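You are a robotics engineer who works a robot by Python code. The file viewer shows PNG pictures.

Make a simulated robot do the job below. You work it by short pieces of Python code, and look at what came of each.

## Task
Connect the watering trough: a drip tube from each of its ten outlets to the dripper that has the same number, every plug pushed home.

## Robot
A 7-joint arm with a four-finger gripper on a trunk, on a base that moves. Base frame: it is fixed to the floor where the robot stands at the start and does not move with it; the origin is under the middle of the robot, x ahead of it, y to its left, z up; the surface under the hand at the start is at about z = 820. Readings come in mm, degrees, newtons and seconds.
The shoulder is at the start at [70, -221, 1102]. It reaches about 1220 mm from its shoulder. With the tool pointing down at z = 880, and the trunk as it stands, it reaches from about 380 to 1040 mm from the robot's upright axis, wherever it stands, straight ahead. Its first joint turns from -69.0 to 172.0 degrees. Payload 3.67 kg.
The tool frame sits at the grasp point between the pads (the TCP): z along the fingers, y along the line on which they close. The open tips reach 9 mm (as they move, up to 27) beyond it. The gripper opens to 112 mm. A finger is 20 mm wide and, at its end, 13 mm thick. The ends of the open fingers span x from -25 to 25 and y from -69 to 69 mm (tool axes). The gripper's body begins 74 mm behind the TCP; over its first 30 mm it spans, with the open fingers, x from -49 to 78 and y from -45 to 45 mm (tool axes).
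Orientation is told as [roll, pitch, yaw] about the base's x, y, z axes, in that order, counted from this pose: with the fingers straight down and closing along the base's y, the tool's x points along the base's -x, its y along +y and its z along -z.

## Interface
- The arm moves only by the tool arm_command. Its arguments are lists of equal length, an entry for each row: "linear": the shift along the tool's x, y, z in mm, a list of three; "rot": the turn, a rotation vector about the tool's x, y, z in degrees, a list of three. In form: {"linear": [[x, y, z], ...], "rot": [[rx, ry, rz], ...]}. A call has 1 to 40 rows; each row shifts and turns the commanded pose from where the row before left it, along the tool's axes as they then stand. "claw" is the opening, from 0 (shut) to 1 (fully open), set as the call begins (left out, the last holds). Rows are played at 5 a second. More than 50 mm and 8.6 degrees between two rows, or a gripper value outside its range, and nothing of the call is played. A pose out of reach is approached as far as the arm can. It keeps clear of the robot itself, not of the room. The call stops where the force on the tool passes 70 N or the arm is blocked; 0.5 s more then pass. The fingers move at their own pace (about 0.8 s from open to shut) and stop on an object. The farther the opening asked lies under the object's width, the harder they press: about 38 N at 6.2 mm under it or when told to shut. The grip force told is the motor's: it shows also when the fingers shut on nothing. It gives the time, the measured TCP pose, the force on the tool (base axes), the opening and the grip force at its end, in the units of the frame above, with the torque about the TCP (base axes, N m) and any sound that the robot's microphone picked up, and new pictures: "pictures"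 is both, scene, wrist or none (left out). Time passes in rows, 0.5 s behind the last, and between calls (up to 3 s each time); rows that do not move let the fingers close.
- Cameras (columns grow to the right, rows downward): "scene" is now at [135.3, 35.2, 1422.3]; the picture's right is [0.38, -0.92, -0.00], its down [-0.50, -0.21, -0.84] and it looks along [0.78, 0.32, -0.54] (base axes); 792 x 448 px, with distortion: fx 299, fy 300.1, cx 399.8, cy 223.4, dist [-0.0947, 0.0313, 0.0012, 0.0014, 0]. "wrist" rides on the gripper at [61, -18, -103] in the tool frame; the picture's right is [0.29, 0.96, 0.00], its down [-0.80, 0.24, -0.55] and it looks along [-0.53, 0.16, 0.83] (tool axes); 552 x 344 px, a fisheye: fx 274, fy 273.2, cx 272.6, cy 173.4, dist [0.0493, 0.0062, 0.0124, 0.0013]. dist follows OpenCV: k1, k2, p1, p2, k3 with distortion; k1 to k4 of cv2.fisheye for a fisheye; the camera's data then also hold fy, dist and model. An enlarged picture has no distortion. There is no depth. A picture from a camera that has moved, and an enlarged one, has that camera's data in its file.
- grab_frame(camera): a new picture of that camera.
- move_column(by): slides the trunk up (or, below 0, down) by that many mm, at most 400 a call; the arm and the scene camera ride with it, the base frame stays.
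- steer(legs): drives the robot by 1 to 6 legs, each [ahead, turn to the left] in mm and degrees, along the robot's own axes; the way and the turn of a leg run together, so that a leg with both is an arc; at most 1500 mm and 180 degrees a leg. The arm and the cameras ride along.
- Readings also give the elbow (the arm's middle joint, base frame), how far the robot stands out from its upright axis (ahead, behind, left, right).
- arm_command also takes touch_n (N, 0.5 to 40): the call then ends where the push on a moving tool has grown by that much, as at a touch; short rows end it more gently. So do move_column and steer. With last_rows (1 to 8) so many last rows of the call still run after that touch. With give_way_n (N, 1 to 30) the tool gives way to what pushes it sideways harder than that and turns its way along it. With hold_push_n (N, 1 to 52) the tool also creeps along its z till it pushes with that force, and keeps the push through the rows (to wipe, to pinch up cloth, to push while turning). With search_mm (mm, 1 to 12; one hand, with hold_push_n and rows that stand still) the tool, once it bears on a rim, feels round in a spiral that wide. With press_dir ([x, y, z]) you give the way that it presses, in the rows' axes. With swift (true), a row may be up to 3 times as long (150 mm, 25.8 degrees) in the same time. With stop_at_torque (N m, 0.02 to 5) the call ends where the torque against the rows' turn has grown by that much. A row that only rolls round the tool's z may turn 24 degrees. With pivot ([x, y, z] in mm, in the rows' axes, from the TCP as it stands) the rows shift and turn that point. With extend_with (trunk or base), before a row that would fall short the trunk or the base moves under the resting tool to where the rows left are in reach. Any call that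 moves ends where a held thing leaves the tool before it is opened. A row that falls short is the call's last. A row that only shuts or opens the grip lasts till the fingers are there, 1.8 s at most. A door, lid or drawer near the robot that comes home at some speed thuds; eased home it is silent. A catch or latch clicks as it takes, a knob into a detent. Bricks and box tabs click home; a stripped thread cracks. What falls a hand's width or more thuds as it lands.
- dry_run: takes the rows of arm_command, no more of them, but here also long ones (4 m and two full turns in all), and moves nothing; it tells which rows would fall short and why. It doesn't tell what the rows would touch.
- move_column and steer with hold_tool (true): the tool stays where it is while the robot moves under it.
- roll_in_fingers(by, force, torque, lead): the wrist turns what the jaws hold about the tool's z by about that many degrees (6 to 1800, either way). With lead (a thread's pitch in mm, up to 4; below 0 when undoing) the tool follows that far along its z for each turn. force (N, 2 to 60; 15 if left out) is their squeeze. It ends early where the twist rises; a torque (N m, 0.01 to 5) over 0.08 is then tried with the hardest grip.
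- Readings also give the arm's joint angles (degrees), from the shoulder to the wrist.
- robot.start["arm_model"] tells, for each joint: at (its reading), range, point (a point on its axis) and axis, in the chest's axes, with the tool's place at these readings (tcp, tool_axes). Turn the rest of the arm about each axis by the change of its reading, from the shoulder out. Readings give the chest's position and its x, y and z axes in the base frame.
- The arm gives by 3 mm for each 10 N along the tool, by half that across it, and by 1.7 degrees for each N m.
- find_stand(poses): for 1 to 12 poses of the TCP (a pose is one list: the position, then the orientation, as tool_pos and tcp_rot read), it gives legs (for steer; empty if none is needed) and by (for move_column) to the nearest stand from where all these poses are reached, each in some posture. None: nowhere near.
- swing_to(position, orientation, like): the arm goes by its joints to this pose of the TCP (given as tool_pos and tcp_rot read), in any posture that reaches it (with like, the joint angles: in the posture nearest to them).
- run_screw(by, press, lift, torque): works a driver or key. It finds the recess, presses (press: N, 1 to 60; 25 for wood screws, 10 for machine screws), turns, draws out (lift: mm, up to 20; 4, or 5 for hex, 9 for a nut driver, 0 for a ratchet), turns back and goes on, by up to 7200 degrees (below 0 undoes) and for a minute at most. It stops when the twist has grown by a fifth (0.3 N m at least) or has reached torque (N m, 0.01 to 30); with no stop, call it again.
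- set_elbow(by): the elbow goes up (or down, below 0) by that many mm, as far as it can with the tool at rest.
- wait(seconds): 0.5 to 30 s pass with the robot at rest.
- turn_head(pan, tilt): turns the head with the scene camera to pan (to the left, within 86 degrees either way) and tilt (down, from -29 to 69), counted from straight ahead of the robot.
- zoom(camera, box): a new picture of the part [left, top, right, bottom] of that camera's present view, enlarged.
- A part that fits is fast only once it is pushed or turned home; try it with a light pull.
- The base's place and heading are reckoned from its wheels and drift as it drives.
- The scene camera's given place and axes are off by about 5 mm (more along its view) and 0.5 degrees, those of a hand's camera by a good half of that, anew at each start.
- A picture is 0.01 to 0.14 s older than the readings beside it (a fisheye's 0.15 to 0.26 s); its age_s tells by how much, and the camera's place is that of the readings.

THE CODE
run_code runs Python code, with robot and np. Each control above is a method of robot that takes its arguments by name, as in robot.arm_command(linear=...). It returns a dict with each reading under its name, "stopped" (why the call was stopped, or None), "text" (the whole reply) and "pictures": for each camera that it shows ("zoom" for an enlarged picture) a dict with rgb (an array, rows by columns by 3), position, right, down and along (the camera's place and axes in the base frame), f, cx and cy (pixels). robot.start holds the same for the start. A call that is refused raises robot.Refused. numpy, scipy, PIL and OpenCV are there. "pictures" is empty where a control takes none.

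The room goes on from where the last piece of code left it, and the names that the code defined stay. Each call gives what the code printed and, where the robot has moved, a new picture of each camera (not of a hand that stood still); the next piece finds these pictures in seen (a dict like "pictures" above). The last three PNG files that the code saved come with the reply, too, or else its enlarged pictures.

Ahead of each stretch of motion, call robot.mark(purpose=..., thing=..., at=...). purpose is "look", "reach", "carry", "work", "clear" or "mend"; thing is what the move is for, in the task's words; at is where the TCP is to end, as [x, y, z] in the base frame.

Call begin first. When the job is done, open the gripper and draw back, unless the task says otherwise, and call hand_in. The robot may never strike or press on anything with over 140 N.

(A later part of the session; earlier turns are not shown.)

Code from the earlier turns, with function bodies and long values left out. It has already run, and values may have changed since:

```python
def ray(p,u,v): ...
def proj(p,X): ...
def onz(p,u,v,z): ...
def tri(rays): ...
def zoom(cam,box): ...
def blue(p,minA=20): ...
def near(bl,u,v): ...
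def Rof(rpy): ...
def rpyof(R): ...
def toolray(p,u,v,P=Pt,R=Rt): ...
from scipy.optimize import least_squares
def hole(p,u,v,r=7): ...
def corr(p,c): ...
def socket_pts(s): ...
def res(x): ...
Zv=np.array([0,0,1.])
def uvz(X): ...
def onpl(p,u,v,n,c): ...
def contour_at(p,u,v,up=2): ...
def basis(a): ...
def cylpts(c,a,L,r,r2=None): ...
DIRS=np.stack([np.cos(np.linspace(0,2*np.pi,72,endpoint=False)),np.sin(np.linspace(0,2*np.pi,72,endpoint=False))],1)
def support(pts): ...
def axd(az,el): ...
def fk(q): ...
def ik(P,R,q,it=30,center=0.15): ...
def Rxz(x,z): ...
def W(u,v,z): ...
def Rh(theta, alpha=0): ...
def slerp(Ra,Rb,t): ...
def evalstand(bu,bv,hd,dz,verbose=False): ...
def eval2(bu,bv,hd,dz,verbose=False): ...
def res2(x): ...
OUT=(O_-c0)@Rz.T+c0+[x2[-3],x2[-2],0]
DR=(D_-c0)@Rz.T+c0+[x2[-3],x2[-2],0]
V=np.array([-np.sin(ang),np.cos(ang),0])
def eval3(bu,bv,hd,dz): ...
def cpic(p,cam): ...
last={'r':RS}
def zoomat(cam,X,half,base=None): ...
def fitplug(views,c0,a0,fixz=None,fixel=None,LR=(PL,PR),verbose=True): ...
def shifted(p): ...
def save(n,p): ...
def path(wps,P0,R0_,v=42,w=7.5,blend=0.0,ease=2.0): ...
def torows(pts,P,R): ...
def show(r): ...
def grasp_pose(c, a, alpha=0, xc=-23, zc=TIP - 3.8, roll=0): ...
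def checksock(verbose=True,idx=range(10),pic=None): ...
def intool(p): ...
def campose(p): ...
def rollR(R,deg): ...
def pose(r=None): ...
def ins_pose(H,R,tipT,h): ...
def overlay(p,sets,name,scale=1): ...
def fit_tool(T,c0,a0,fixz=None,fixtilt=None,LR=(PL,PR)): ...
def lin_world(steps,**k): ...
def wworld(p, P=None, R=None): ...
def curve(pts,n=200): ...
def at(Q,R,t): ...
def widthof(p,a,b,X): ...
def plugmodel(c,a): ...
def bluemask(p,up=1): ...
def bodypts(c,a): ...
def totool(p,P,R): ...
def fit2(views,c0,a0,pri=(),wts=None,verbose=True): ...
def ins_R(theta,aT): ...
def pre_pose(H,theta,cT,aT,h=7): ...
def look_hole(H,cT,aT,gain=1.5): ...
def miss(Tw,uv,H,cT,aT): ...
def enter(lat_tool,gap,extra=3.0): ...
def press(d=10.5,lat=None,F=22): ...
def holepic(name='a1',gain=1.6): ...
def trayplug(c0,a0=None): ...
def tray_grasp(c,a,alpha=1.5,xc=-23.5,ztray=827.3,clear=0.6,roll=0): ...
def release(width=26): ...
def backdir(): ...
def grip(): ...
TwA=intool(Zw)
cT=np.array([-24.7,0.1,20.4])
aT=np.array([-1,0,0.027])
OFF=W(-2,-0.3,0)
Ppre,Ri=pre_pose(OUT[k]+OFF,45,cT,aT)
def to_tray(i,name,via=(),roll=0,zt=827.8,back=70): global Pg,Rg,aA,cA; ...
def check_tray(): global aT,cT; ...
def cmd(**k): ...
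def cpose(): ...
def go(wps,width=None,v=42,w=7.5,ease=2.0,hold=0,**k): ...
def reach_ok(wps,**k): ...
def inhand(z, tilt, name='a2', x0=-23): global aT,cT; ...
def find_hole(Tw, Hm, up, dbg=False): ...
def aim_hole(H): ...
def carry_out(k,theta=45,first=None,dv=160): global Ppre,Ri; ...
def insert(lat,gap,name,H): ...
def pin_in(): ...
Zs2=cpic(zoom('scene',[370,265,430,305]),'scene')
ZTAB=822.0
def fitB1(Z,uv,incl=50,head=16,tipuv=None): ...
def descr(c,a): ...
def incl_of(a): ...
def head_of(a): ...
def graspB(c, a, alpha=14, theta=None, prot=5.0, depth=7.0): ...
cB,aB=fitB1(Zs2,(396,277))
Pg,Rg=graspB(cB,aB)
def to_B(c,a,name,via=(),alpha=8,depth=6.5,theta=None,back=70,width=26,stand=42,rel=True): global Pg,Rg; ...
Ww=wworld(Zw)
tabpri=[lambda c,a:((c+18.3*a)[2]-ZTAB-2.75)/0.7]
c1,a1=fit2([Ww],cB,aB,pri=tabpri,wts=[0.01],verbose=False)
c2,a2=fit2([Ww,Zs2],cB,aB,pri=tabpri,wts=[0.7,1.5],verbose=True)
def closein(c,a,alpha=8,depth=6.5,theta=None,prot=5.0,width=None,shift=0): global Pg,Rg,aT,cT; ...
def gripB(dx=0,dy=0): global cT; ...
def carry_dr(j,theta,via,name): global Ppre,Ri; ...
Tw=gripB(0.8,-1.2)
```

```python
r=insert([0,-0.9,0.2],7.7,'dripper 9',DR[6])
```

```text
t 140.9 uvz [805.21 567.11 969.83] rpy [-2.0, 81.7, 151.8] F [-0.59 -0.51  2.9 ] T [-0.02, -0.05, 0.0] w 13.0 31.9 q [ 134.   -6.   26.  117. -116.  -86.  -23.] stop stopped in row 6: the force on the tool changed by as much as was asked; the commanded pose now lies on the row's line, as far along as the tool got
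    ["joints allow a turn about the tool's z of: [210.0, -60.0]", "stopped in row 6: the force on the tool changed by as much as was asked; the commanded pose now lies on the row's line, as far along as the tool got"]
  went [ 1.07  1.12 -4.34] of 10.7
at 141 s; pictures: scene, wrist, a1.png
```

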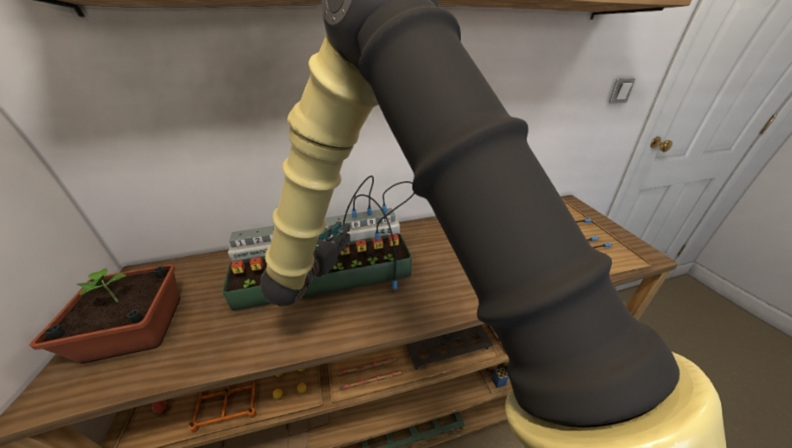

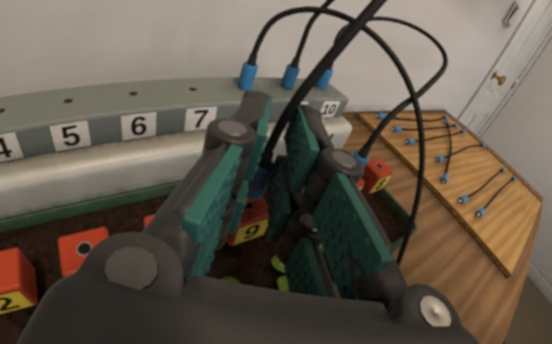

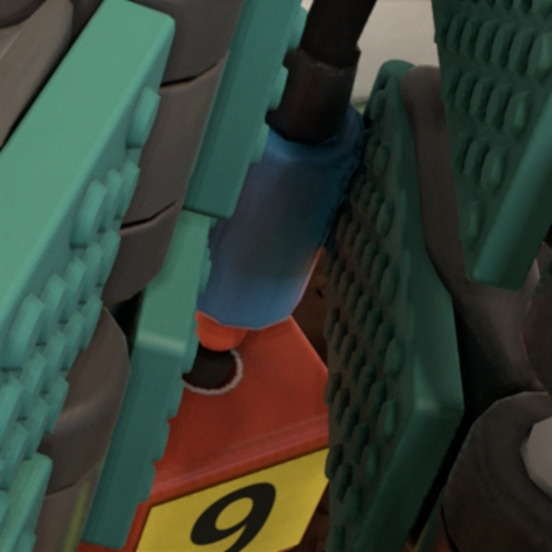

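```python
P,R=pose(); lat=R@np.array([0,0.2,-2.5]); lat[2]=0
r=lin_world([Zv*1.2+lat*0.4,lat*0.6,-Zv*1.5,-Zv*1.5,-Zv*1.5],touch_n=7); print(uvz(pose()[0]-P)); holepic();
```

```text
t 142.0 uvz [802.37 570.44 967.59] rpy [-3.4, 81.6, 150.7] F [0.85 2.19 3.8 ] T [0.08, -0.04, 0.03] w 13.1 32.1 q [ 134.   -6.   26.  117. -116.  -86.  -22.] stop None
    ["joints allow a turn about the tool's z of: [210.0, -60.0]"]
[-2.84  3.33 -2.24]
at 142 s; pictures: scene, wrist, a1.png
```

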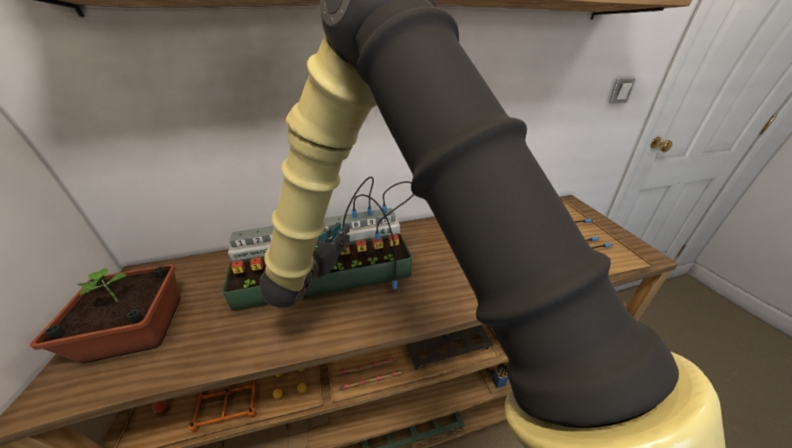

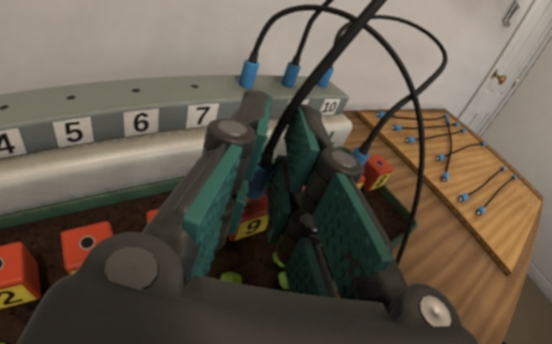

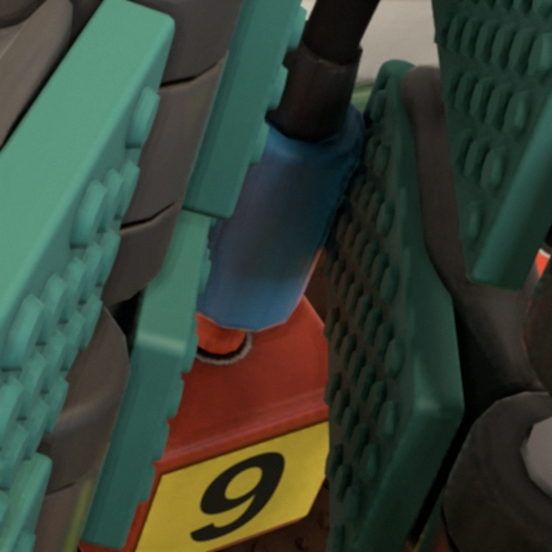

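```python
P,R=pose(); lat=R@np.array([0,-0.3,-0.2]); lat[2]=0
r=press(11.5,lat); holepic();
Zs2=cpic(zoom('scene',[365,262,425,302]),'scene'); save('a3',Zs2)
```

```text
t 144.0 uvz [801.29 570.37 960.31] rpy [-3.5, 82.3, 150.5] F [-1.91  0.71 17.9 ] T [-0.15, -0.28, -0.01] w 12.7 32.2 q [ 133.   -7.   26.  117. -116.  -87.  -21.] stop None
    ["joints allow a turn about the tool's z of: [210.0, -60.0]", 'heard: snap']
  went [-1.08 -0.07 -7.28]
at 144 s; pictures: scene, wrist, a1.png, a3.png
```

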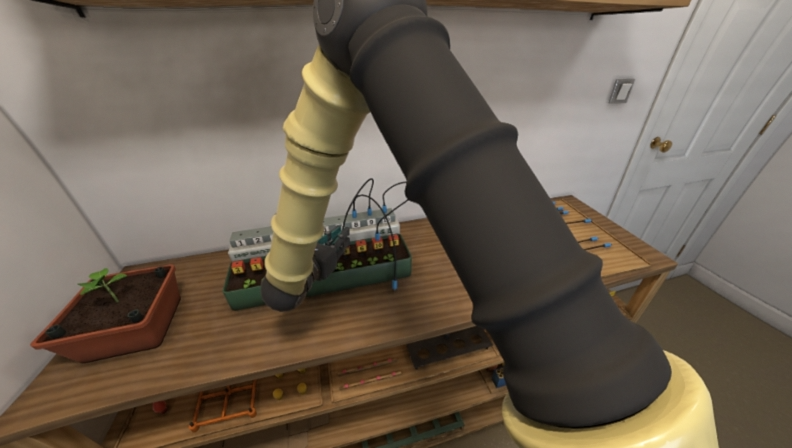

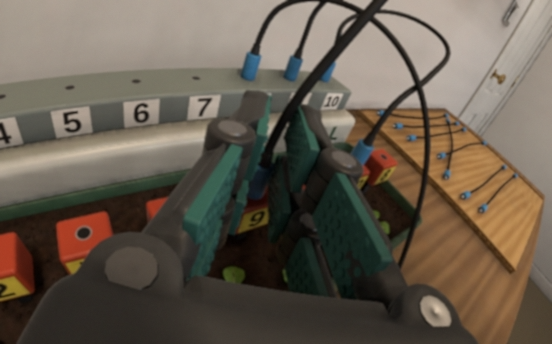

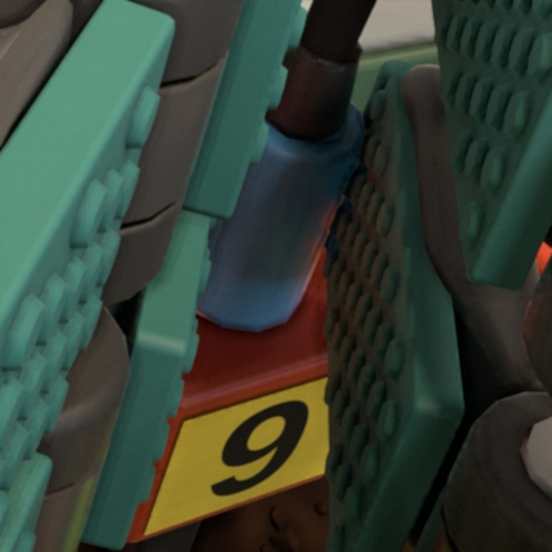

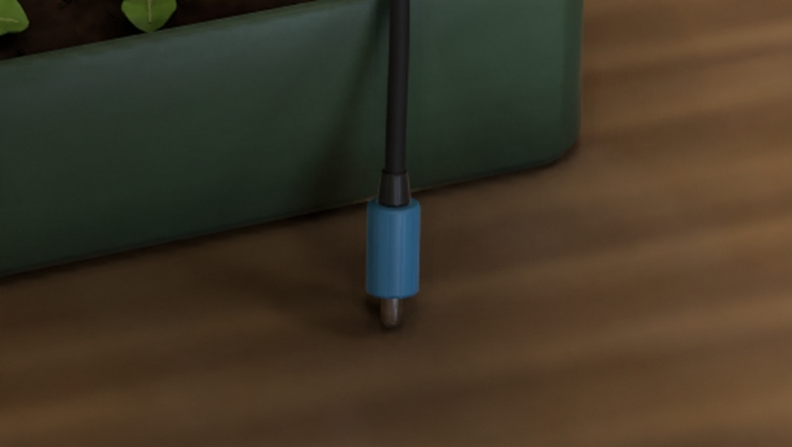

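```python
ZTAB=821.0
def fit_held(Tw,z0,tilt,x0=-22,sz=1.3,y0=0.0,sy=0.15):
    ct=contour_at(Tw,*proj(Tw,np.array([x0,0,z0]))[0]); sp=support(ct)
    angs=np.degrees(np.arctan2(DIRS[:,1],DIRS[:,0])); sel=(angs>=24)&(angs<=105)
    a=np.array([-1,0,tilt]); a/=np.linalg.norm(a)
    g=lambda c:((support(proj(Tw,bodypts(c,a)))-sp)[sel])/2
    s0=least_squares(lambda x:g(np.array([x[0],x[1],z0])),[x0,0],loss='soft_l1')
    yf=s0.x[1]; d=np.array([s0.x[0],yf,z0])-Tw['position']; d/=d[2]
    sig=sy/d[1]; dz=(y0-yf)/d[1]*sz**2/(sz**2+sig**2)
    c=np.array([s0.x[0],yf,z0])+d*dz
    print('free y %.2f dz %.1f'%(yf,dz),c,'cost',round(s0.cost,1)); return c,a
fit_held(TwA,20.4,0.027); fit_held(Tw,19.05,0.15); fit_held(intool(zoom('wrist',[215,130,315,230])),19.05,0.15)
cB,aB=fitB1(Zs2,(393,248)); Pg,Rg=graspB(cB,aB,alpha=8,depth=6.5)
```

```text
free y -0.11 dz 0.5 [-25.7   -0.05  20.87] cost 0.4
free y -0.39 dz 1.6 [-21.02  -0.16  20.7 ] cost 12.9
free y -3.89 dz 16.8 [-19.61  -2.05  35.89] cost 14.4
plug [723.82 444.77 839.61] incl 60.0 head 18.2 tip z 821.0
grasp [721.47 445.54 866.87] pitch 38 in tool [-19.96   0.    18.73] lowest 830.7 max u 764.2 at z 870.0
at 144 s; pictures: 311_zoom.png
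```

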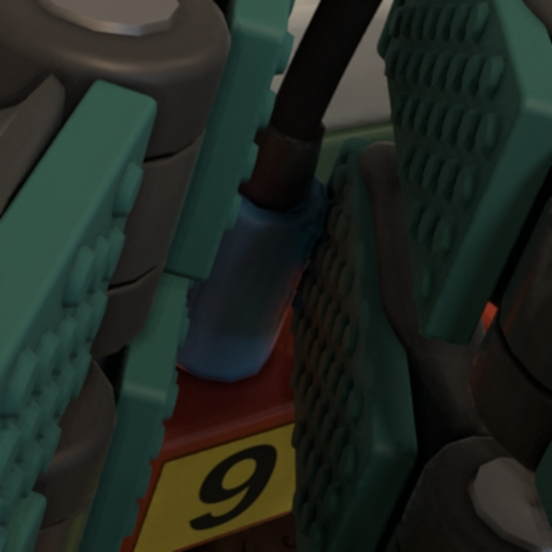

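```python
def inhand(z,tilt,name='a2',x0=-23):
    global cT,aT
    Tw=intool(zoom('wrist',[215,130,315,230])); cT,aT=fit_held(Tw,z,tilt,x0)
    overlay(dict(Tw,rgb=np.clip(Tw['rgb']*1.4,0,255)),plugmodel(cT,aT),name); return Tw
def lookB(c,a,Zs=None):
    Ww=wworld(zoom('wrist',[190,70,330,210]))
    tab=[lambda c,a:((c+18.3*a)[2]-ZTAB-2.75)/0.7]
    c1,a1=fit2([Ww],c,a,pri=tab,wts=[0.01],verbose=False); descr(c1,a1)
    if Zs is not None and np.linalg.norm(c1-c)<4:
        c1,a1=fit2([Ww,Zs],c,a,pri=tab,wts=[0.7,1.5],verbose=False); descr(c1,a1)
    overlay(Ww,plugmodel(c1,a1),'a1'); return c1,a1
r=to_B(cB,aB,'free plug of the tube of outlet 8',via=[(W(700,520,950),0.6)],alpha=1,depth=6,theta=12,back=50,width=24,stand=40)
if r: c2,a2=lookB(cB,aB,Zs2); graspB(c2,a2,alpha=1,depth=6,theta=12)
```

```text
grasp [716.46 445.25 866.19] pitch 31 in tool [-19.11   0.    19.9 ] lowest 829.8 max u 757.2 at z 875.0
t 145.4 uvz [801.41 570.13 960.08] rpy [-3.6, 82.3, 150.3] F [0.84 0.17 0.1 ] T [-0.04, 0.01, -0.01] w 24.3 0.1 q [ 133.   -8.   26.  117. -116.  -87.  -21.] stop None
    ['mean force: [-0.21, 0.36, 0.23]', "joints allow a turn about the tool's z of: [210.0, -60.0]"]
t 148.1 uvz [683.39 453.34 884.5 ] rpy [-5.4, 58.8, 170.7] F [0.65 0.3  0.3 ] T [0.02, -0.02, 0.01] w 24.3 0.1 q [ 138.   13.   16.  143. -150.  -70.  -16.] stop None
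    ["joints allow a turn about the tool's z of: [250.0, -70.0]"]
plug [724.49 444.53 839.02] incl 57.1 head 19.3 tip z 820.9
plug [724.11 444.6  839.52] incl 60.0 head 18.7 tip z 820.9
grasp [716.73 445.01 866.09] pitch 31 in tool [-19.11   0.    19.9 ] lowest 829.7 max u 757.5 at z 875.0
at 148 s; pictures: scene, wrist, a1.png
```

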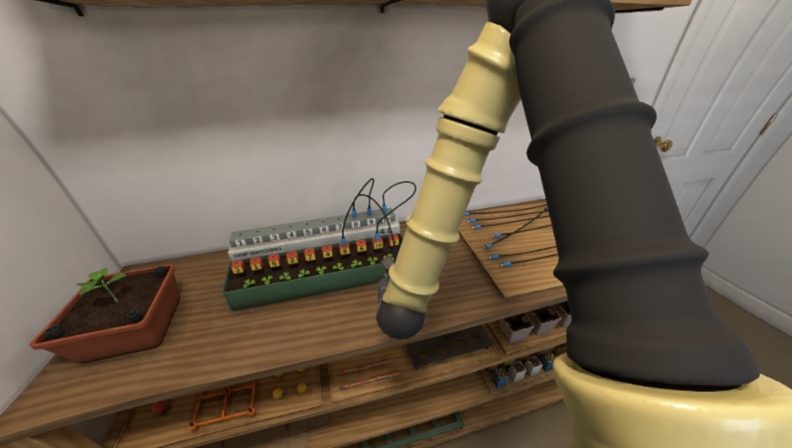

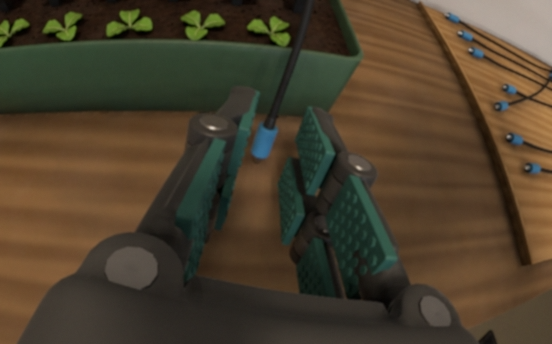

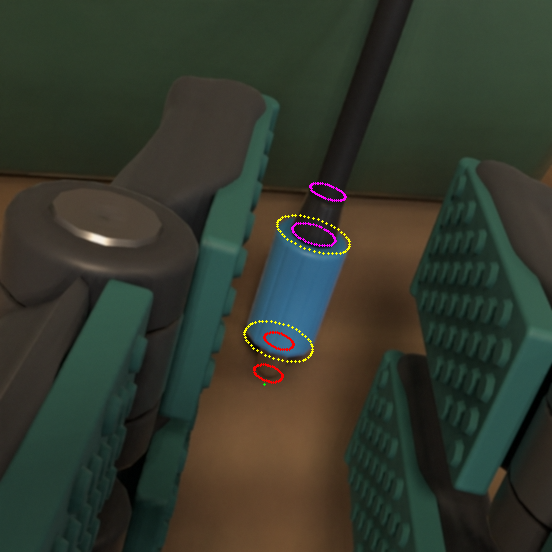

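```python
Ww=wworld(zoom('wrist',[190,70,330,210])); print('wall foot',uvz(onz(Ww,310,193,ZTAB)),uvz(onz(Ww,500,203,ZTAB)))
Tw=closein(c2,a2,alpha=1,depth=6,theta=12)
```

```text
wall foot [758.5  435.81 821.  ] [758.77 393.79 821.  ]
grasp [716.73 445.01 866.09] pitch 31 in tool [-19.11   0.    19.9 ] lowest 829.7 max u 757.5 at z 875.0
t 150.1 uvz [716.71 444.94 867.81] rpy [-5.4, 59.0, 170.8] F [-3.07  1.09 -0.5 ] T [-0.01, -0.01, 0.05] w 24.3 0.1 q [ 135.   14.   14.  138. -152.  -68.  -17.] stop None
    ["joints allow a turn about the tool's z of: [250.0, -70.0]"]
fit [-21.11   0.42  20.05] [-1.   -0.01  0.02] shifts [ 0.   -0.   -0.16] cost 6.3
planned [-19.11   0.    19.9 ] [-1.   -0.    0.02]
at 150 s; pictures: scene, wrist, a1.png
```

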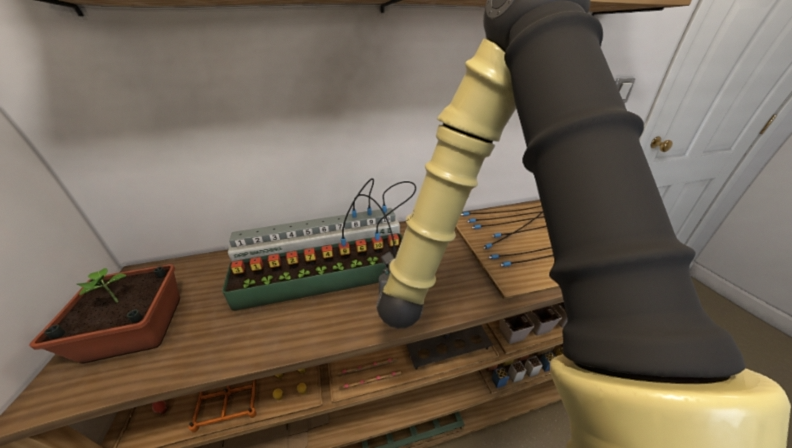

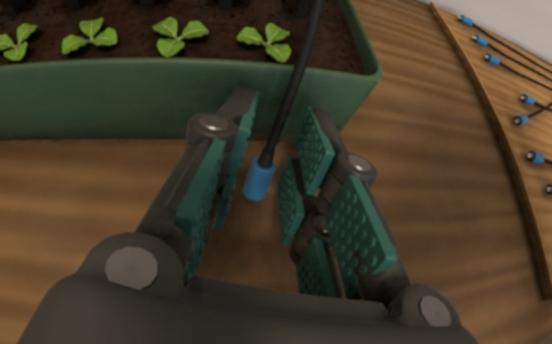

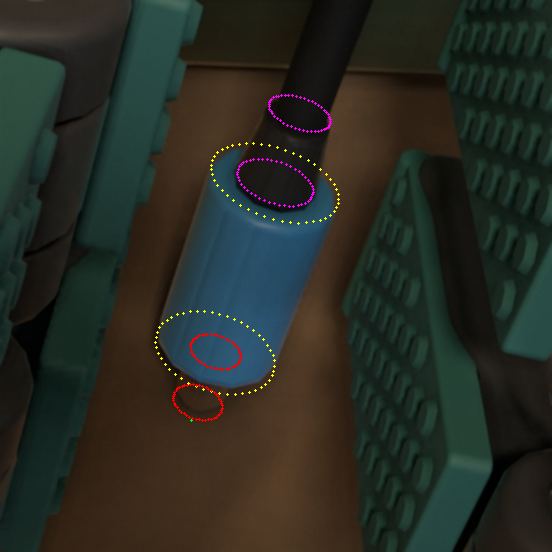

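```python
Tw=gripB(-1.0,0.3)
if 12<last['r']['grip_width']<13.6:
    res_=carry_dr(9,27,[(W(708,445,905),0.15,18),(W(728,440,965),0.7,26)],'8')
    Zs=cpic(zoom('scene',[290,150,470,320]),'scene'); save('a3',Zs)
```

```text
t 150.8 uvz [717.04 444.87 867.54] rpy [-5.6, 58.8, 170.7] F [-0.23 -0.17  4.  ] T [0.02, -0.01, -0.03] w 12.7 29.5 q [ 135.   14.   14.  138. -153.  -68.  -17.] stop None
    ['mean force: [0.03, 0.06, 3.01]', "joints allow a turn about the tool's z of: [250.0, -70.0]"]
free y -0.23 dz 1.0 [-22.03  -0.09  21.03] cost 0.6
t 153.5 uvz [799.59 428.61 974.54] rpy [-7.0, 88.6, 155.2] F [-0.39 -0.55  0.3 ] T [0.01, 0.03, 0.03] w 12.7 29.9 q [ 135.    4.   14.  128. -141.  -90.  -14.] stop None
    ["joints allow a turn about the tool's z of: [220.0, -60.0]"]
aim [799.83 430.03 973.46]
hole px [181.52 415.88] score 0.41
hole [-51.    -1.    23.36] gap 8.0 miss by picture [ 0.04 -0.91  1.74] by model [-0.01 -1.23 -0.25]
at 154 s; pictures: scene, wrist, a2.png, a1.png, a3.png
```

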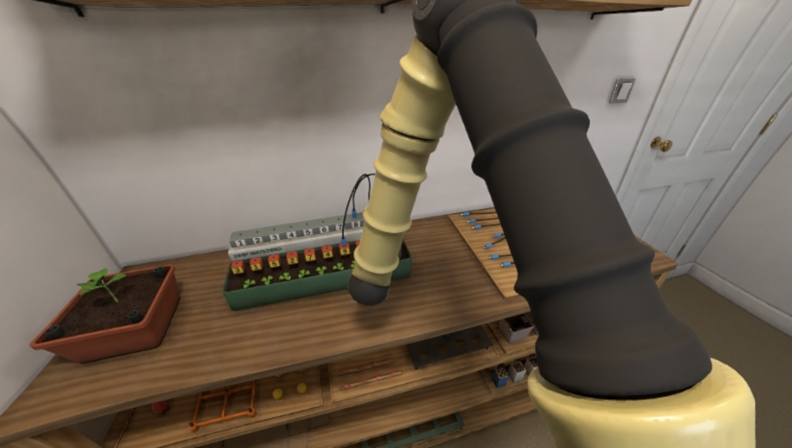

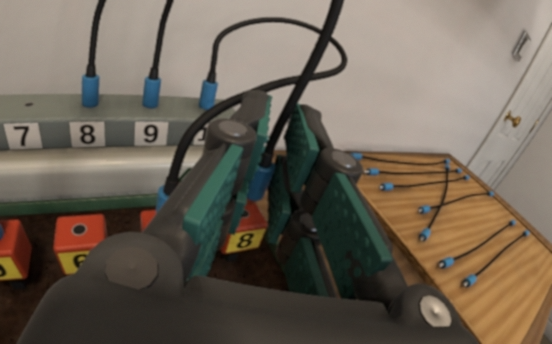

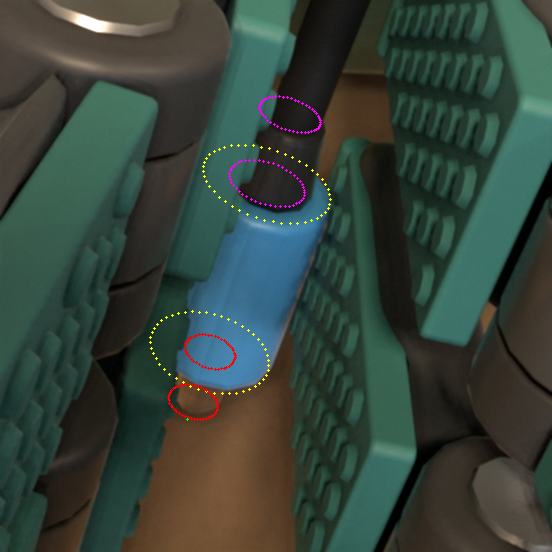

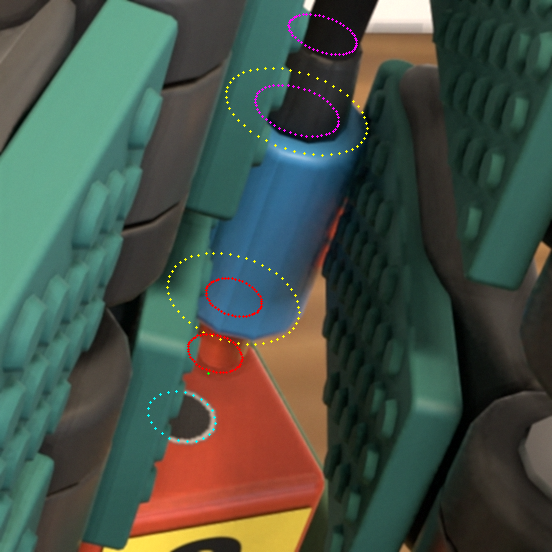

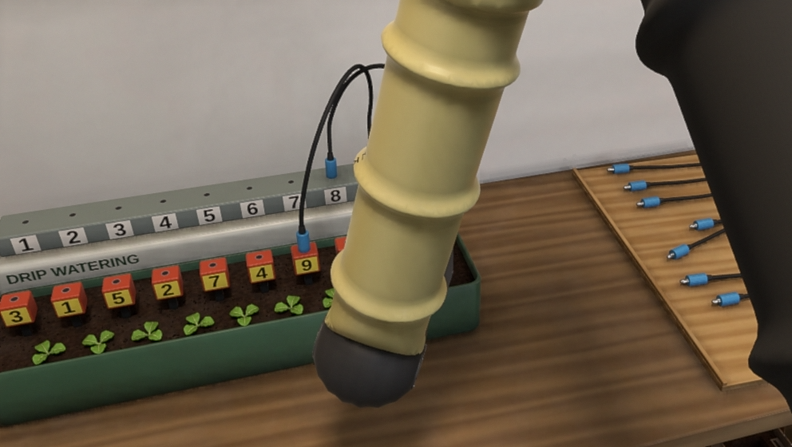

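```python
r=insert([0,-1.4,0.5],7.5,'dripper 8',DR[9])
```

```text
t 155.1 uvz [799.17 430.07 967.5 ] rpy [-6.4, 88.6, 155.7] F [1.25 0.21 0.4 ] T [-0.01, -0.03, 0.01] w 12.7 29.9 q [ 134.    3.   14.  128. -141.  -91.  -14.] stop stopped in row 5: the force on the tool changed by as much as was asked; the commanded pose now lies on the row's line, as far along as the tool got
    ["joints allow a turn about the tool's z of: [220.0, -60.0]", "stopped in row 5: the force on the tool changed by as much as was asked; the commanded pose now lies on the row's line, as far along as the tool got"]
  went [-0.42  1.46 -7.04] of 10.5
at 155 s; pictures: scene, wrist, a1.png
```

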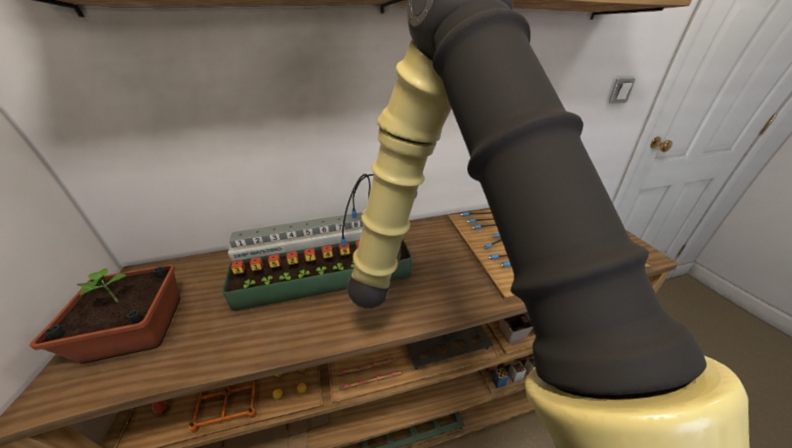

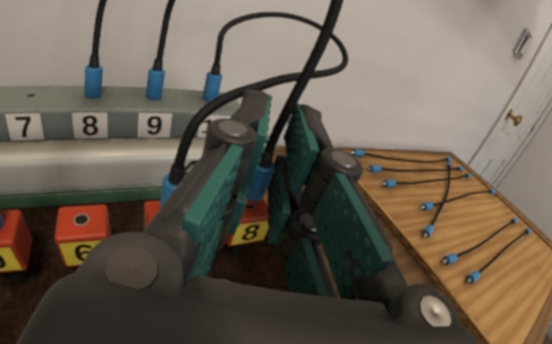

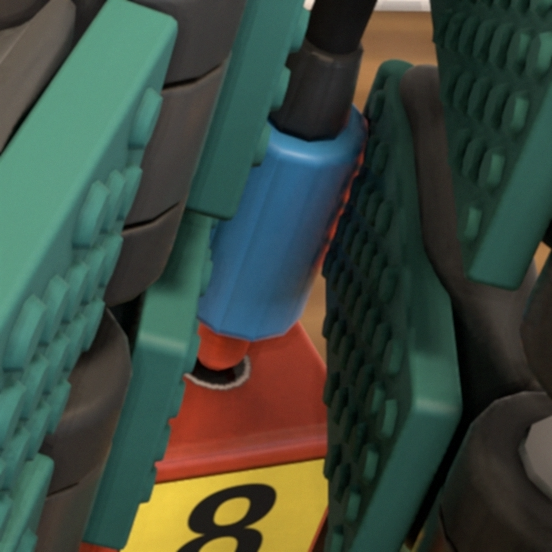

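```python
P,R=pose(); lat=R@np.array([0,0,-1.0]); lat[2]=0
r=lin_world([lat-Zv*0.2]+[-Zv*1.3]*10,touch_n=22); print(uvz(pose()[0]-P)); holepic();
```

```text
t 157.6 uvz [800.45 431.   956.81] rpy [-14.5, 89.2, 147.6] F [ 1.04 -0.47 10.  ] T [-0.1, -0.18, -0.02] w 12.7 29.4 q [ 132.    3.   13.  127. -141.  -92.  -13.] stop None
    ["joints allow a turn about the tool's z of: [220.0, -60.0]", 'heard: snap']
[  1.28   0.93 -10.69]
at 158 s; pictures: scene, wrist, a1.png
```

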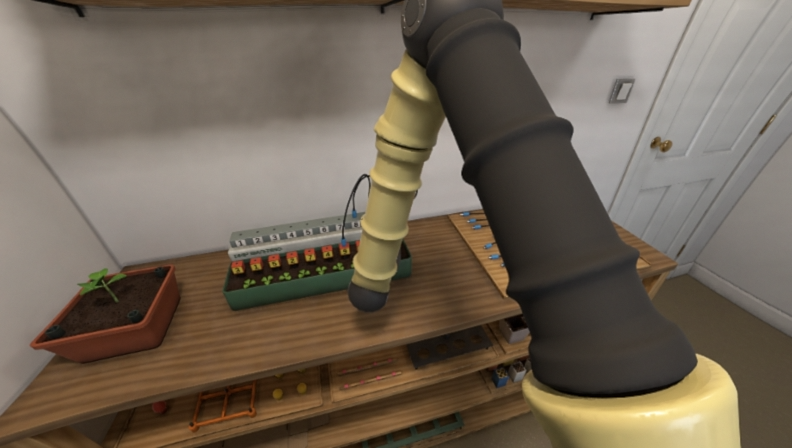

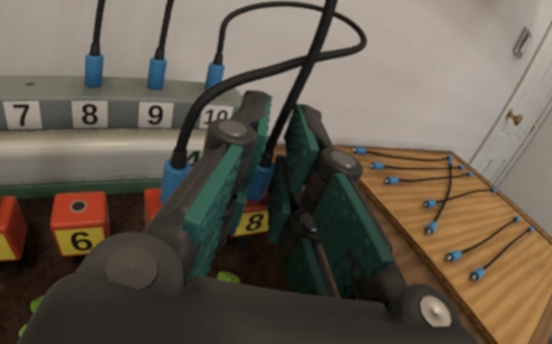

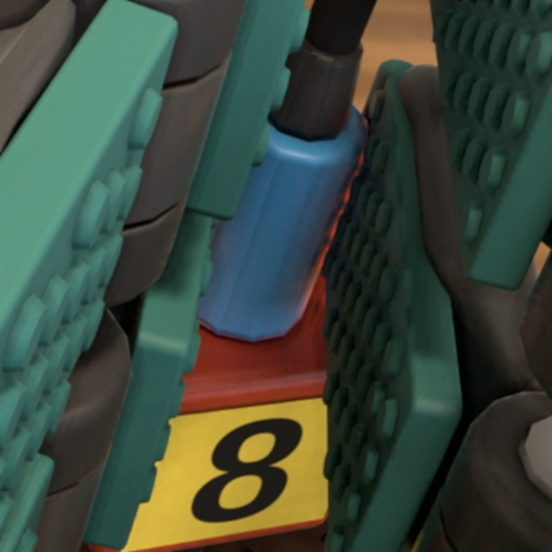

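```python
Tw=to_tray(2,'plug of the drip tube for outlet 7',via=[(W(735,300,965),0.55)],zt=828.6,back=45)
Zs=cpic(zoom('scene',[290,150,470,300]),'scene'); save('a3',Zs)
```

```text
t 158.5 uvz [800.55 430.65 956.5 ] rpy [-15.0, 89.2, 147.1] F [-0.16 -0.38 -0.4 ] T [-0.01, -0.01, -0.03] w 26.6 0.1 q [ 132.    3.   13.  127. -141.  -92.  -12.] stop None
    ['mean force: [-0.02, 0.47, 0.84]', "joints allow a turn about the tool's z of: [220.0, -60.0]"]
t 164.1 uvz [712.74  85.12 857.24] rpy [-0.2, -1.2, 97.2] F [-0.37 -0.45  0.8 ] T [0.08, -0.01, -0.02] w 26.3 0.0 q [156.  66.   4. 106. -72. -63. -65.] stop None
    ["joints allow a turn about the tool's z of: [340.0, -110.0]"]
aim [712.13  84.55 856.55]
fit [-24.01  -0.33  22.89] [-1.    0.    0.02] shifts [-0.    0.    0.02] cost 7.9
expected [-22.31   0.62  22.91]
at 164 s; pictures: scene, wrist, a2.png, a3.png
```

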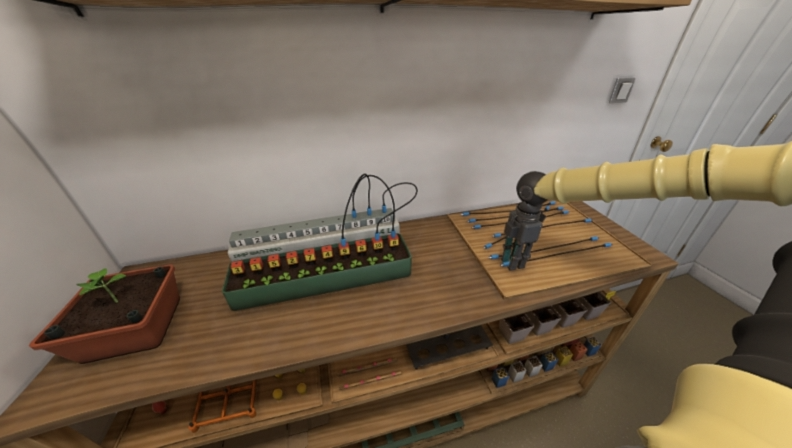

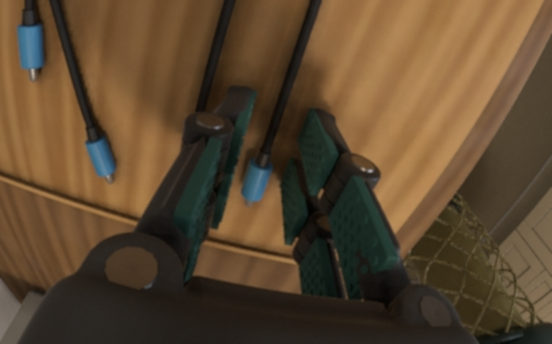

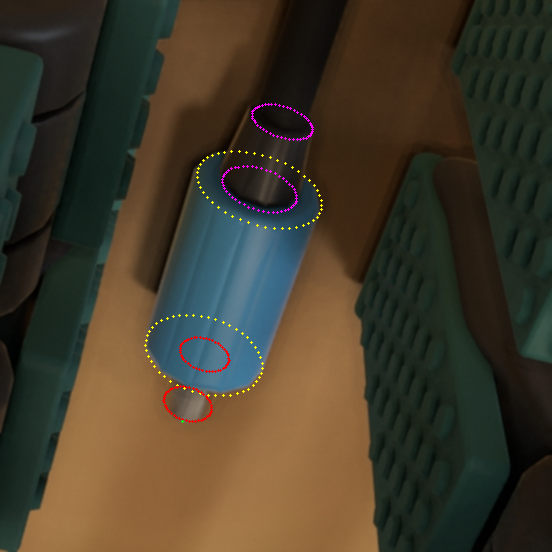

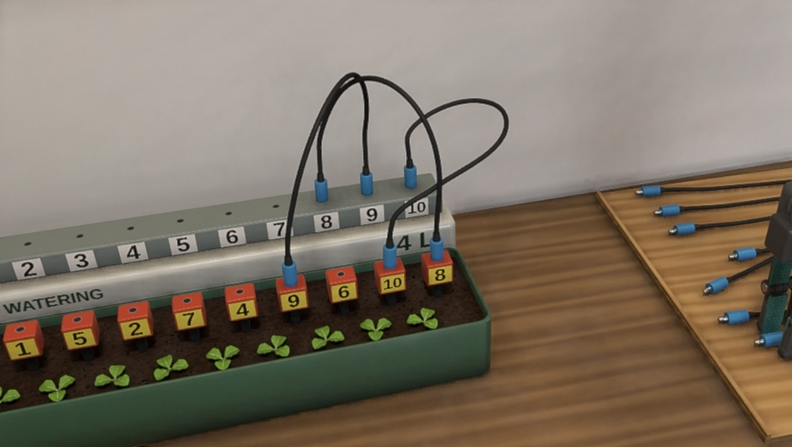

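```python
def gripA(z=21.2):
    global cT
    dx=float(np.clip(cT[0]+(cT[2]-z)*0.7+23.5,-3,3)); dx=dx if abs(dx)>1.3 else 0
    t=aT[2]/-aT[0]; dy=float(cT[1]) if abs(cT[1])>1.5 else 0
    if dx or dy: cmd(linear=[[dx,dy,0],[0,0,0],[0,0,0]],rot=[[0,0,0]]*3,claw=4/112)
    else: grip()
    return inhand(z,t,x0=-24)
Tw=gripA(21.4)
k=6
if 12<last['r']['grip_width']<13.6:
    res_=carry_out(k,dv=170)
    Zs=cpic(zoom('scene',[260,150,460,330]),'scene'); save('a3',Zs)
```

```text
t 164.7 uvz [712.68  84.32 857.45] rpy [-0.2, -1.2, 97.2] F [0.53 0.12 0.4 ] T [-0.05, -0.01, 0.01] w 13.4 32.1 q [156.  66.   4. 106. -72. -63. -65.] stop None
    ['mean force: [0.0, 0.08, 0.29]', "joints allow a turn about the tool's z of: [340.0, -110.0]"]
free y 0.13 dz -0.5 [-22.25   0.05  20.86] cost 0.3
t 173.8 uvz [908.52 573.81 995.35] rpy [-12.8, 88.6, 131.1] F [-0.21 -0.68 -0.1 ] T [0.0, 0.01, -0.02] w 12.9 32.4 q [ 128.   -9.   22.   98. -111.  -89.  -32.] stop None
    ["joints allow a turn about the tool's z of: [220.0, -110.0]"]
t 175.0 uvz [907.64 572.6  994.38] rpy [7.1, 88.9, 150.9] F [-0.38  0.16  0.6 ] T [-0.01, 0.02, -0.02] w 12.9 32.6 q [ 128.  -10.   22.   98. -111.  -89.  -32.] stop None
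    ["joints allow a turn about the tool's z of: [220.0, -110.0]"]
aim [906.66 573.72 993.66]
hole px [200.32 438.91] score 0.31
hole [-51.     1.18  20.65] gap 7.7 miss by picture [-0.02  1.13 -0.79] by model [-0.03 -0.35 -1.54]
at 175 s; pictures: scene, wrist, a2.png, a1.png, a3.png
```

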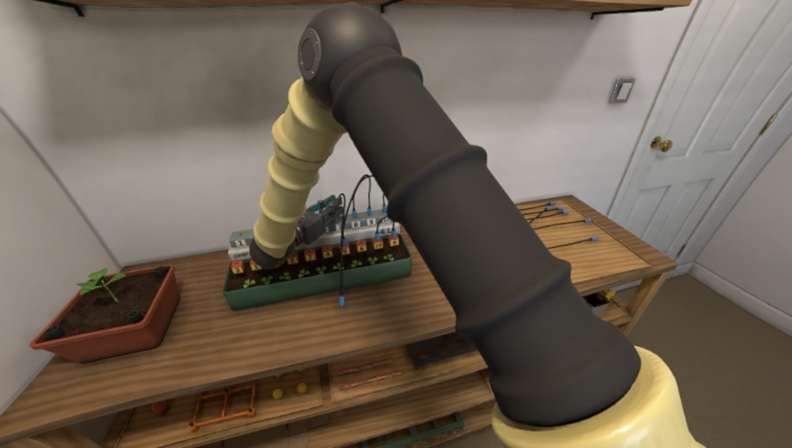

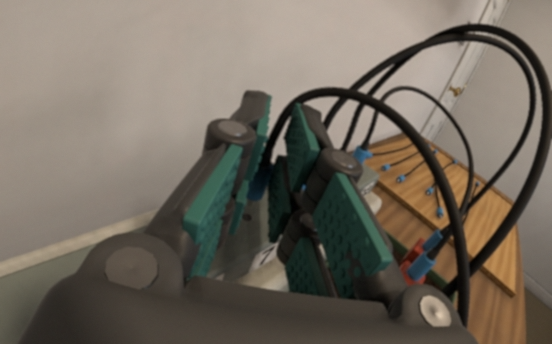

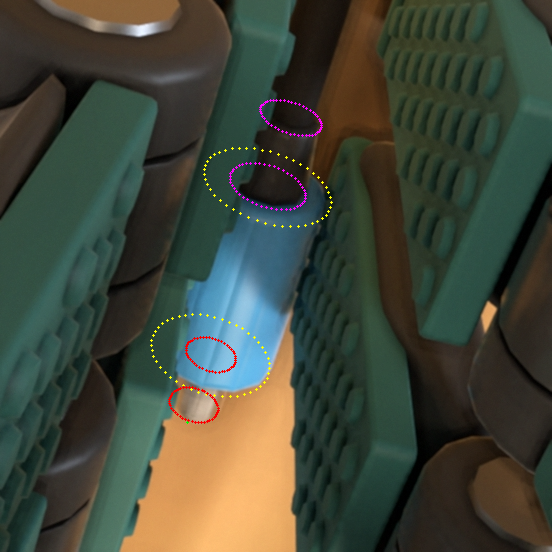

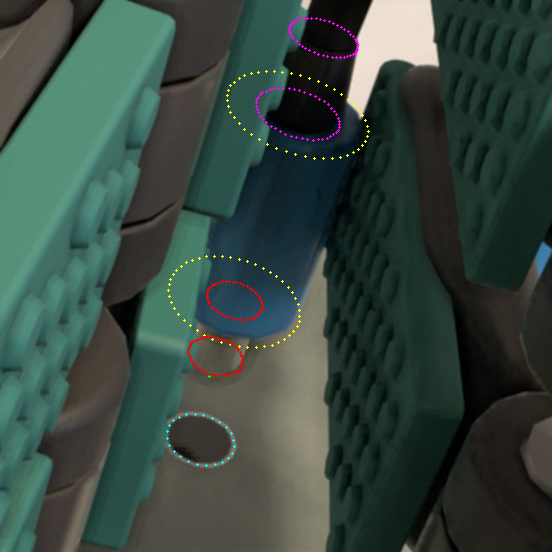

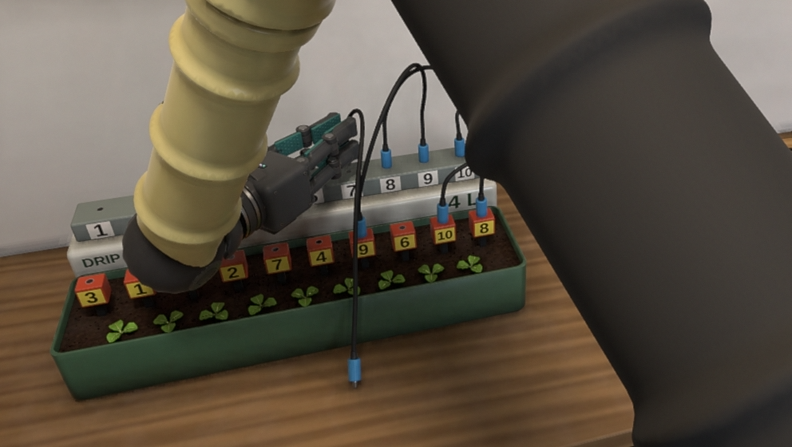

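```python
def ring_check():
    # where the hole's ring lies against the pin, once the pin is at the mouth
    P,R=pose(); Tw=intool(zoom('wrist',[215,145,305,235])); return Tw
def plug_in(lat,gap,name,H):
    r=insert(lat,gap,name,H)
    if r['stopped'] is None and abs(r['ft_force'][2])<6.5:
        r=press(10.5); holepic('a2')
    return r
r=plug_in([0,0.8,-1.3],7.7,'outlet 7',OUT[k])
```

```text
t 176.6 uvz [905.89 574.84 984.97] rpy [5.5, 89.2, 149.3] F [ 0.56 -0.29  4.2 ] T [-0.04, -0.08, -0.03] w 12.9 32.5 q [ 127.  -10.   22.   98. -111.  -90.  -32.] stop None
    ["joints allow a turn about the tool's z of: [220.0, -110.0]"]
  went [-1.75  2.24 -9.41] of 10.7
t 178.6 uvz [905.26 574.74 978.36] rpy [5.6, 89.7, 149.4] F [-0.6  -0.61 12.4 ] T [-0.21, -0.25, -0.03] w 12.9 31.7 q [ 126.  -10.   22.   97. -111.  -90.  -31.] stop None
    ["joints allow a turn about the tool's z of: [220.0, -110.0]", 'heard: snap']
  went [-0.63 -0.1  -6.62]
at 179 s; pictures: scene, wrist, a1.png, a2.png
```

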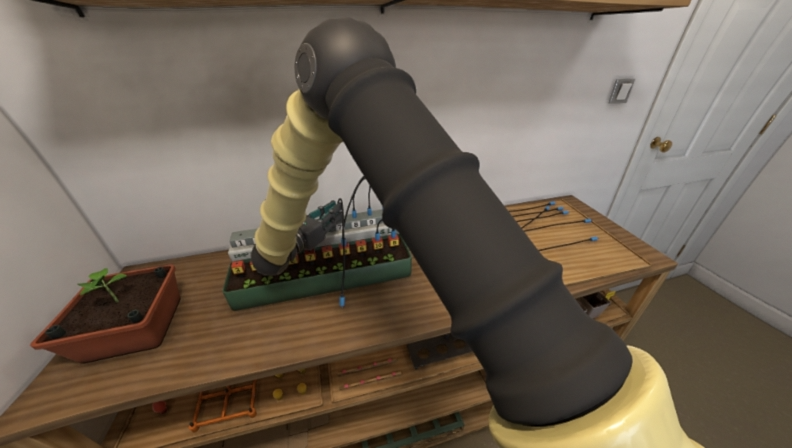

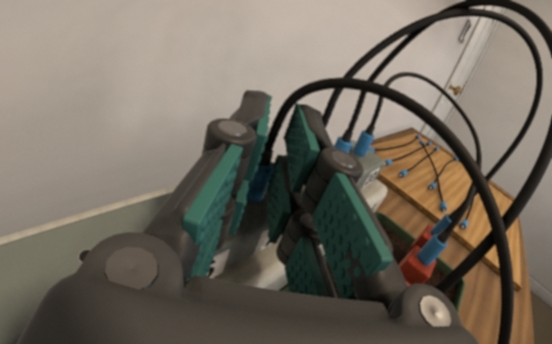

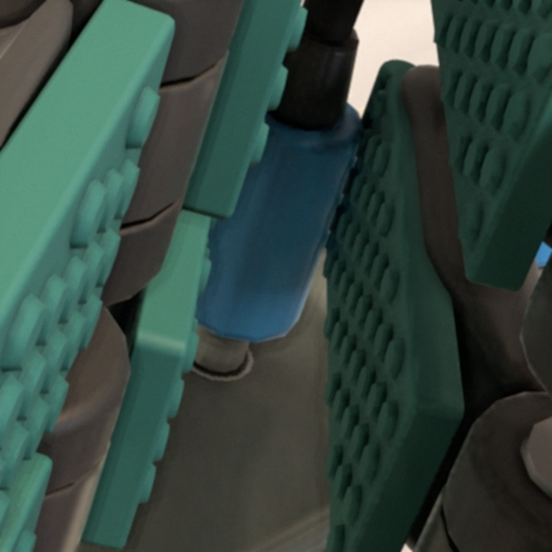

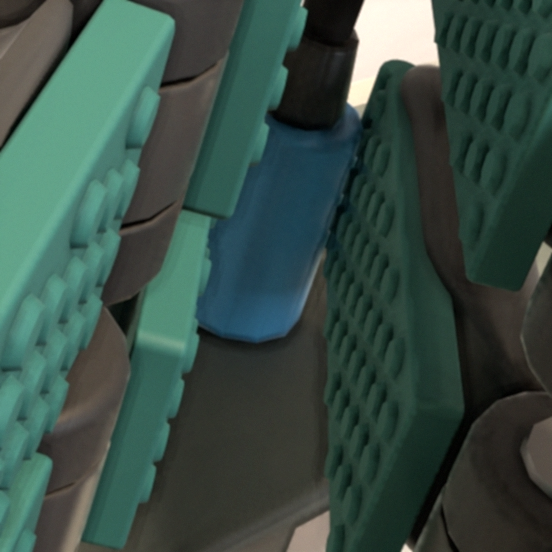

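```python
Tw=to_tray(3,'plug of the drip tube for outlet 6',via=[(W(715,620,1035),0.25),(W(700,330,1000),0.65)],zt=828.6)
Zs=cpic(zoom('scene',[290,150,470,320]),'scene'); save('a3',Zs)
```

```text
t 180.1 uvz [905.8  575.17 978.14] rpy [38.4, 89.6, -178.1] F [-0.61 -0.01  0.7 ] T [0.01, -0.01, 0.01] w 25.8 0.2 q [ 126.  -10.   21.   97. -111.  -90.  -31.] stop None
    ['mean force: [-0.36, -0.01, -0.14]', "joints allow a turn about the tool's z of: [220.0, -100.0]"]
t 185.7 uvz [749.93 100.35 855.53] rpy [-0.1, -1.2, 92.8] F [ 0.07 -0.21  2.2 ] T [-0.05, -0.01, 0.02] w 25.8 0.0 q [142.  69.  21. 102. -75. -69. -59.] stop None
    ["joints allow a turn about the tool's z of: [330.0, -110.0]"]
aim [750.53 100.64 856.55]
fit [-24.22  -1.58  21.19] [-1.    0.01  0.02] shifts [-0.    0.   -0.03] cost 7.4
expected [-23.28  -0.5   21.23]
at 186 s; pictures: scene, wrist, a2.png, a3.png
```

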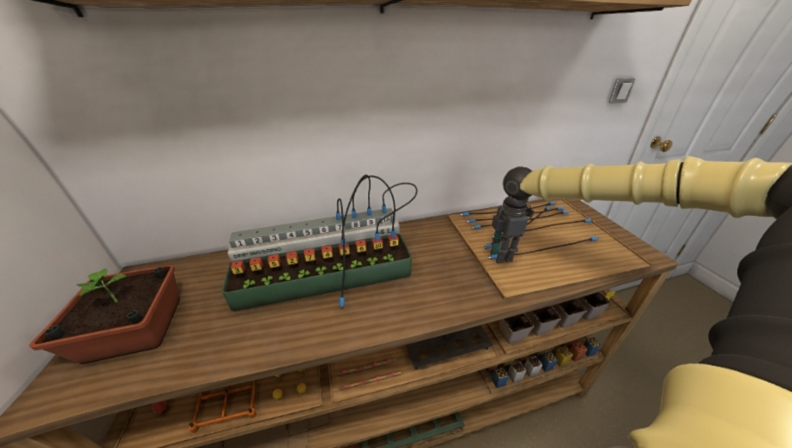

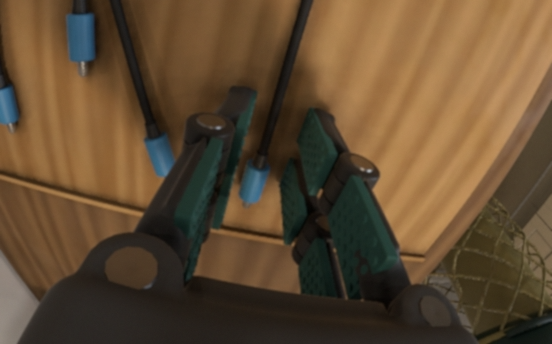

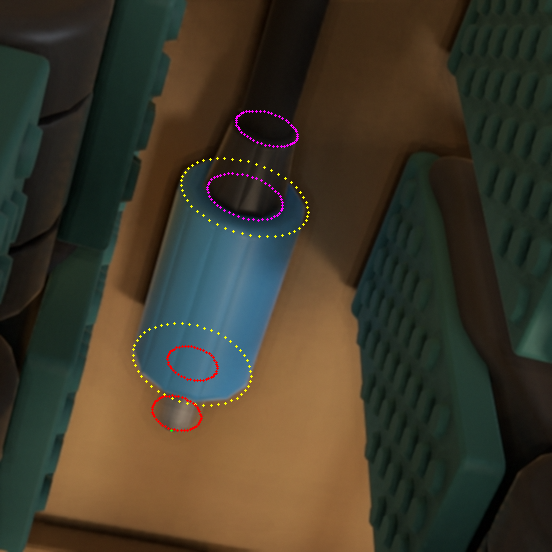

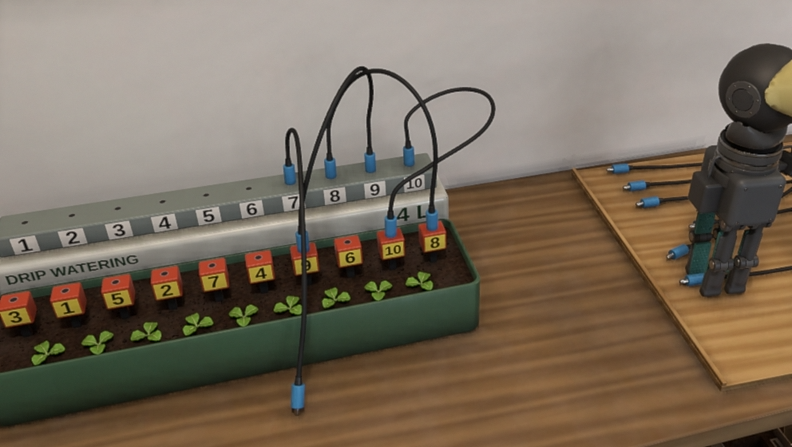

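```python
def carry_out(k,theta=45,first=None,dv=160):
    global Ppre,Ri
    P,R=cpose(); vk=OUT[k]@V; Rc=rollR(Rh(35,-5),60)
    Ppre,Ri=pre_pose(OUT[k]+OFF+W(-0.5,0.3,0),theta,cT,aT); tn=np.tan(np.radians(theta))
    wps=(first or [(P+Zv*35,R,22),(W(705,270,1090),slerp(R,Rc,0.55),46)])+[(W(705,450,1190),slerp(R,Rc,0.95),46),(W(692,vk+dv-70,1185),Rc,44),(W(692,vk+dv,1150),Rc,26),
       (W(705,vk+dv-8,1090),rollR(Rh(min(36,theta),-4),55),28),(W(775,vk+105*min(1,tn+0.15),1030),rollR(Rh(min(40,theta),-2),38),32),(W(850,vk+55*tn,1006),rollR(Ri,14),30),(Ppre+Zv*4,Ri,24),(Ppre,Ri,9)]
    if not reach_ok(wps,ease=2.5,w=8): return None
    robot.mark(purpose='carry',thing='drip tube for outlet %d'%(k+1),at=[float(a) for a in Ppre])
    r=go(wps,ease=2.5,w=8); print('aim',uvz(Ppre))
    return aim_hole(OUT[k]+OFF)
Tw=gripA(20.7)
k=5
if 12<last['r']['grip_width']<13.8:
    res_=carry_out(k,dv=180)
    Zs=cpic(zoom('scene',[250,150,450,330]),'scene'); save('a3',Zs)
```

```text
t 186.7 uvz [750.79  99.64 855.98] rpy [0.0, -1.7, 93.0] F [ 0.06 -0.92 -0.3 ] T [0.02, 0.06, -0.01] w 12.8 30.6 q [142.  69.  22. 102. -75. -69. -59.] stop None
    ['mean force: [-0.4, 0.33, 0.49]', "joints allow a turn about the tool's z of: [330.0, -110.0]"]
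free y 0.03 dz -0.1 [-22.47   0.01  20.56] cost 1.9
t 194.4 uvz [906.22 621.42 995.39] rpy [-9.0, 88.6, 134.8] F [-0.86  0.34 -0.5 ] T [-0.01, -0.03, 0.04] w 12.8 30.5 q [ 126.  -11.   26.   94. -110.  -92.  -35.] stop None
    ["joints allow a turn about the tool's z of: [220.0, -100.0]"]
aim [906.36 619.9  993.88]
hole px [200.45 428.89] score 0.28
hole [-51.86   1.22  23.02] gap 8.4 miss by picture [0.05 1.2  1.86] by model [0.05 0.89 1.91]
at 194 s; pictures: scene, wrist, a2.png, a1.png, a3.png
```

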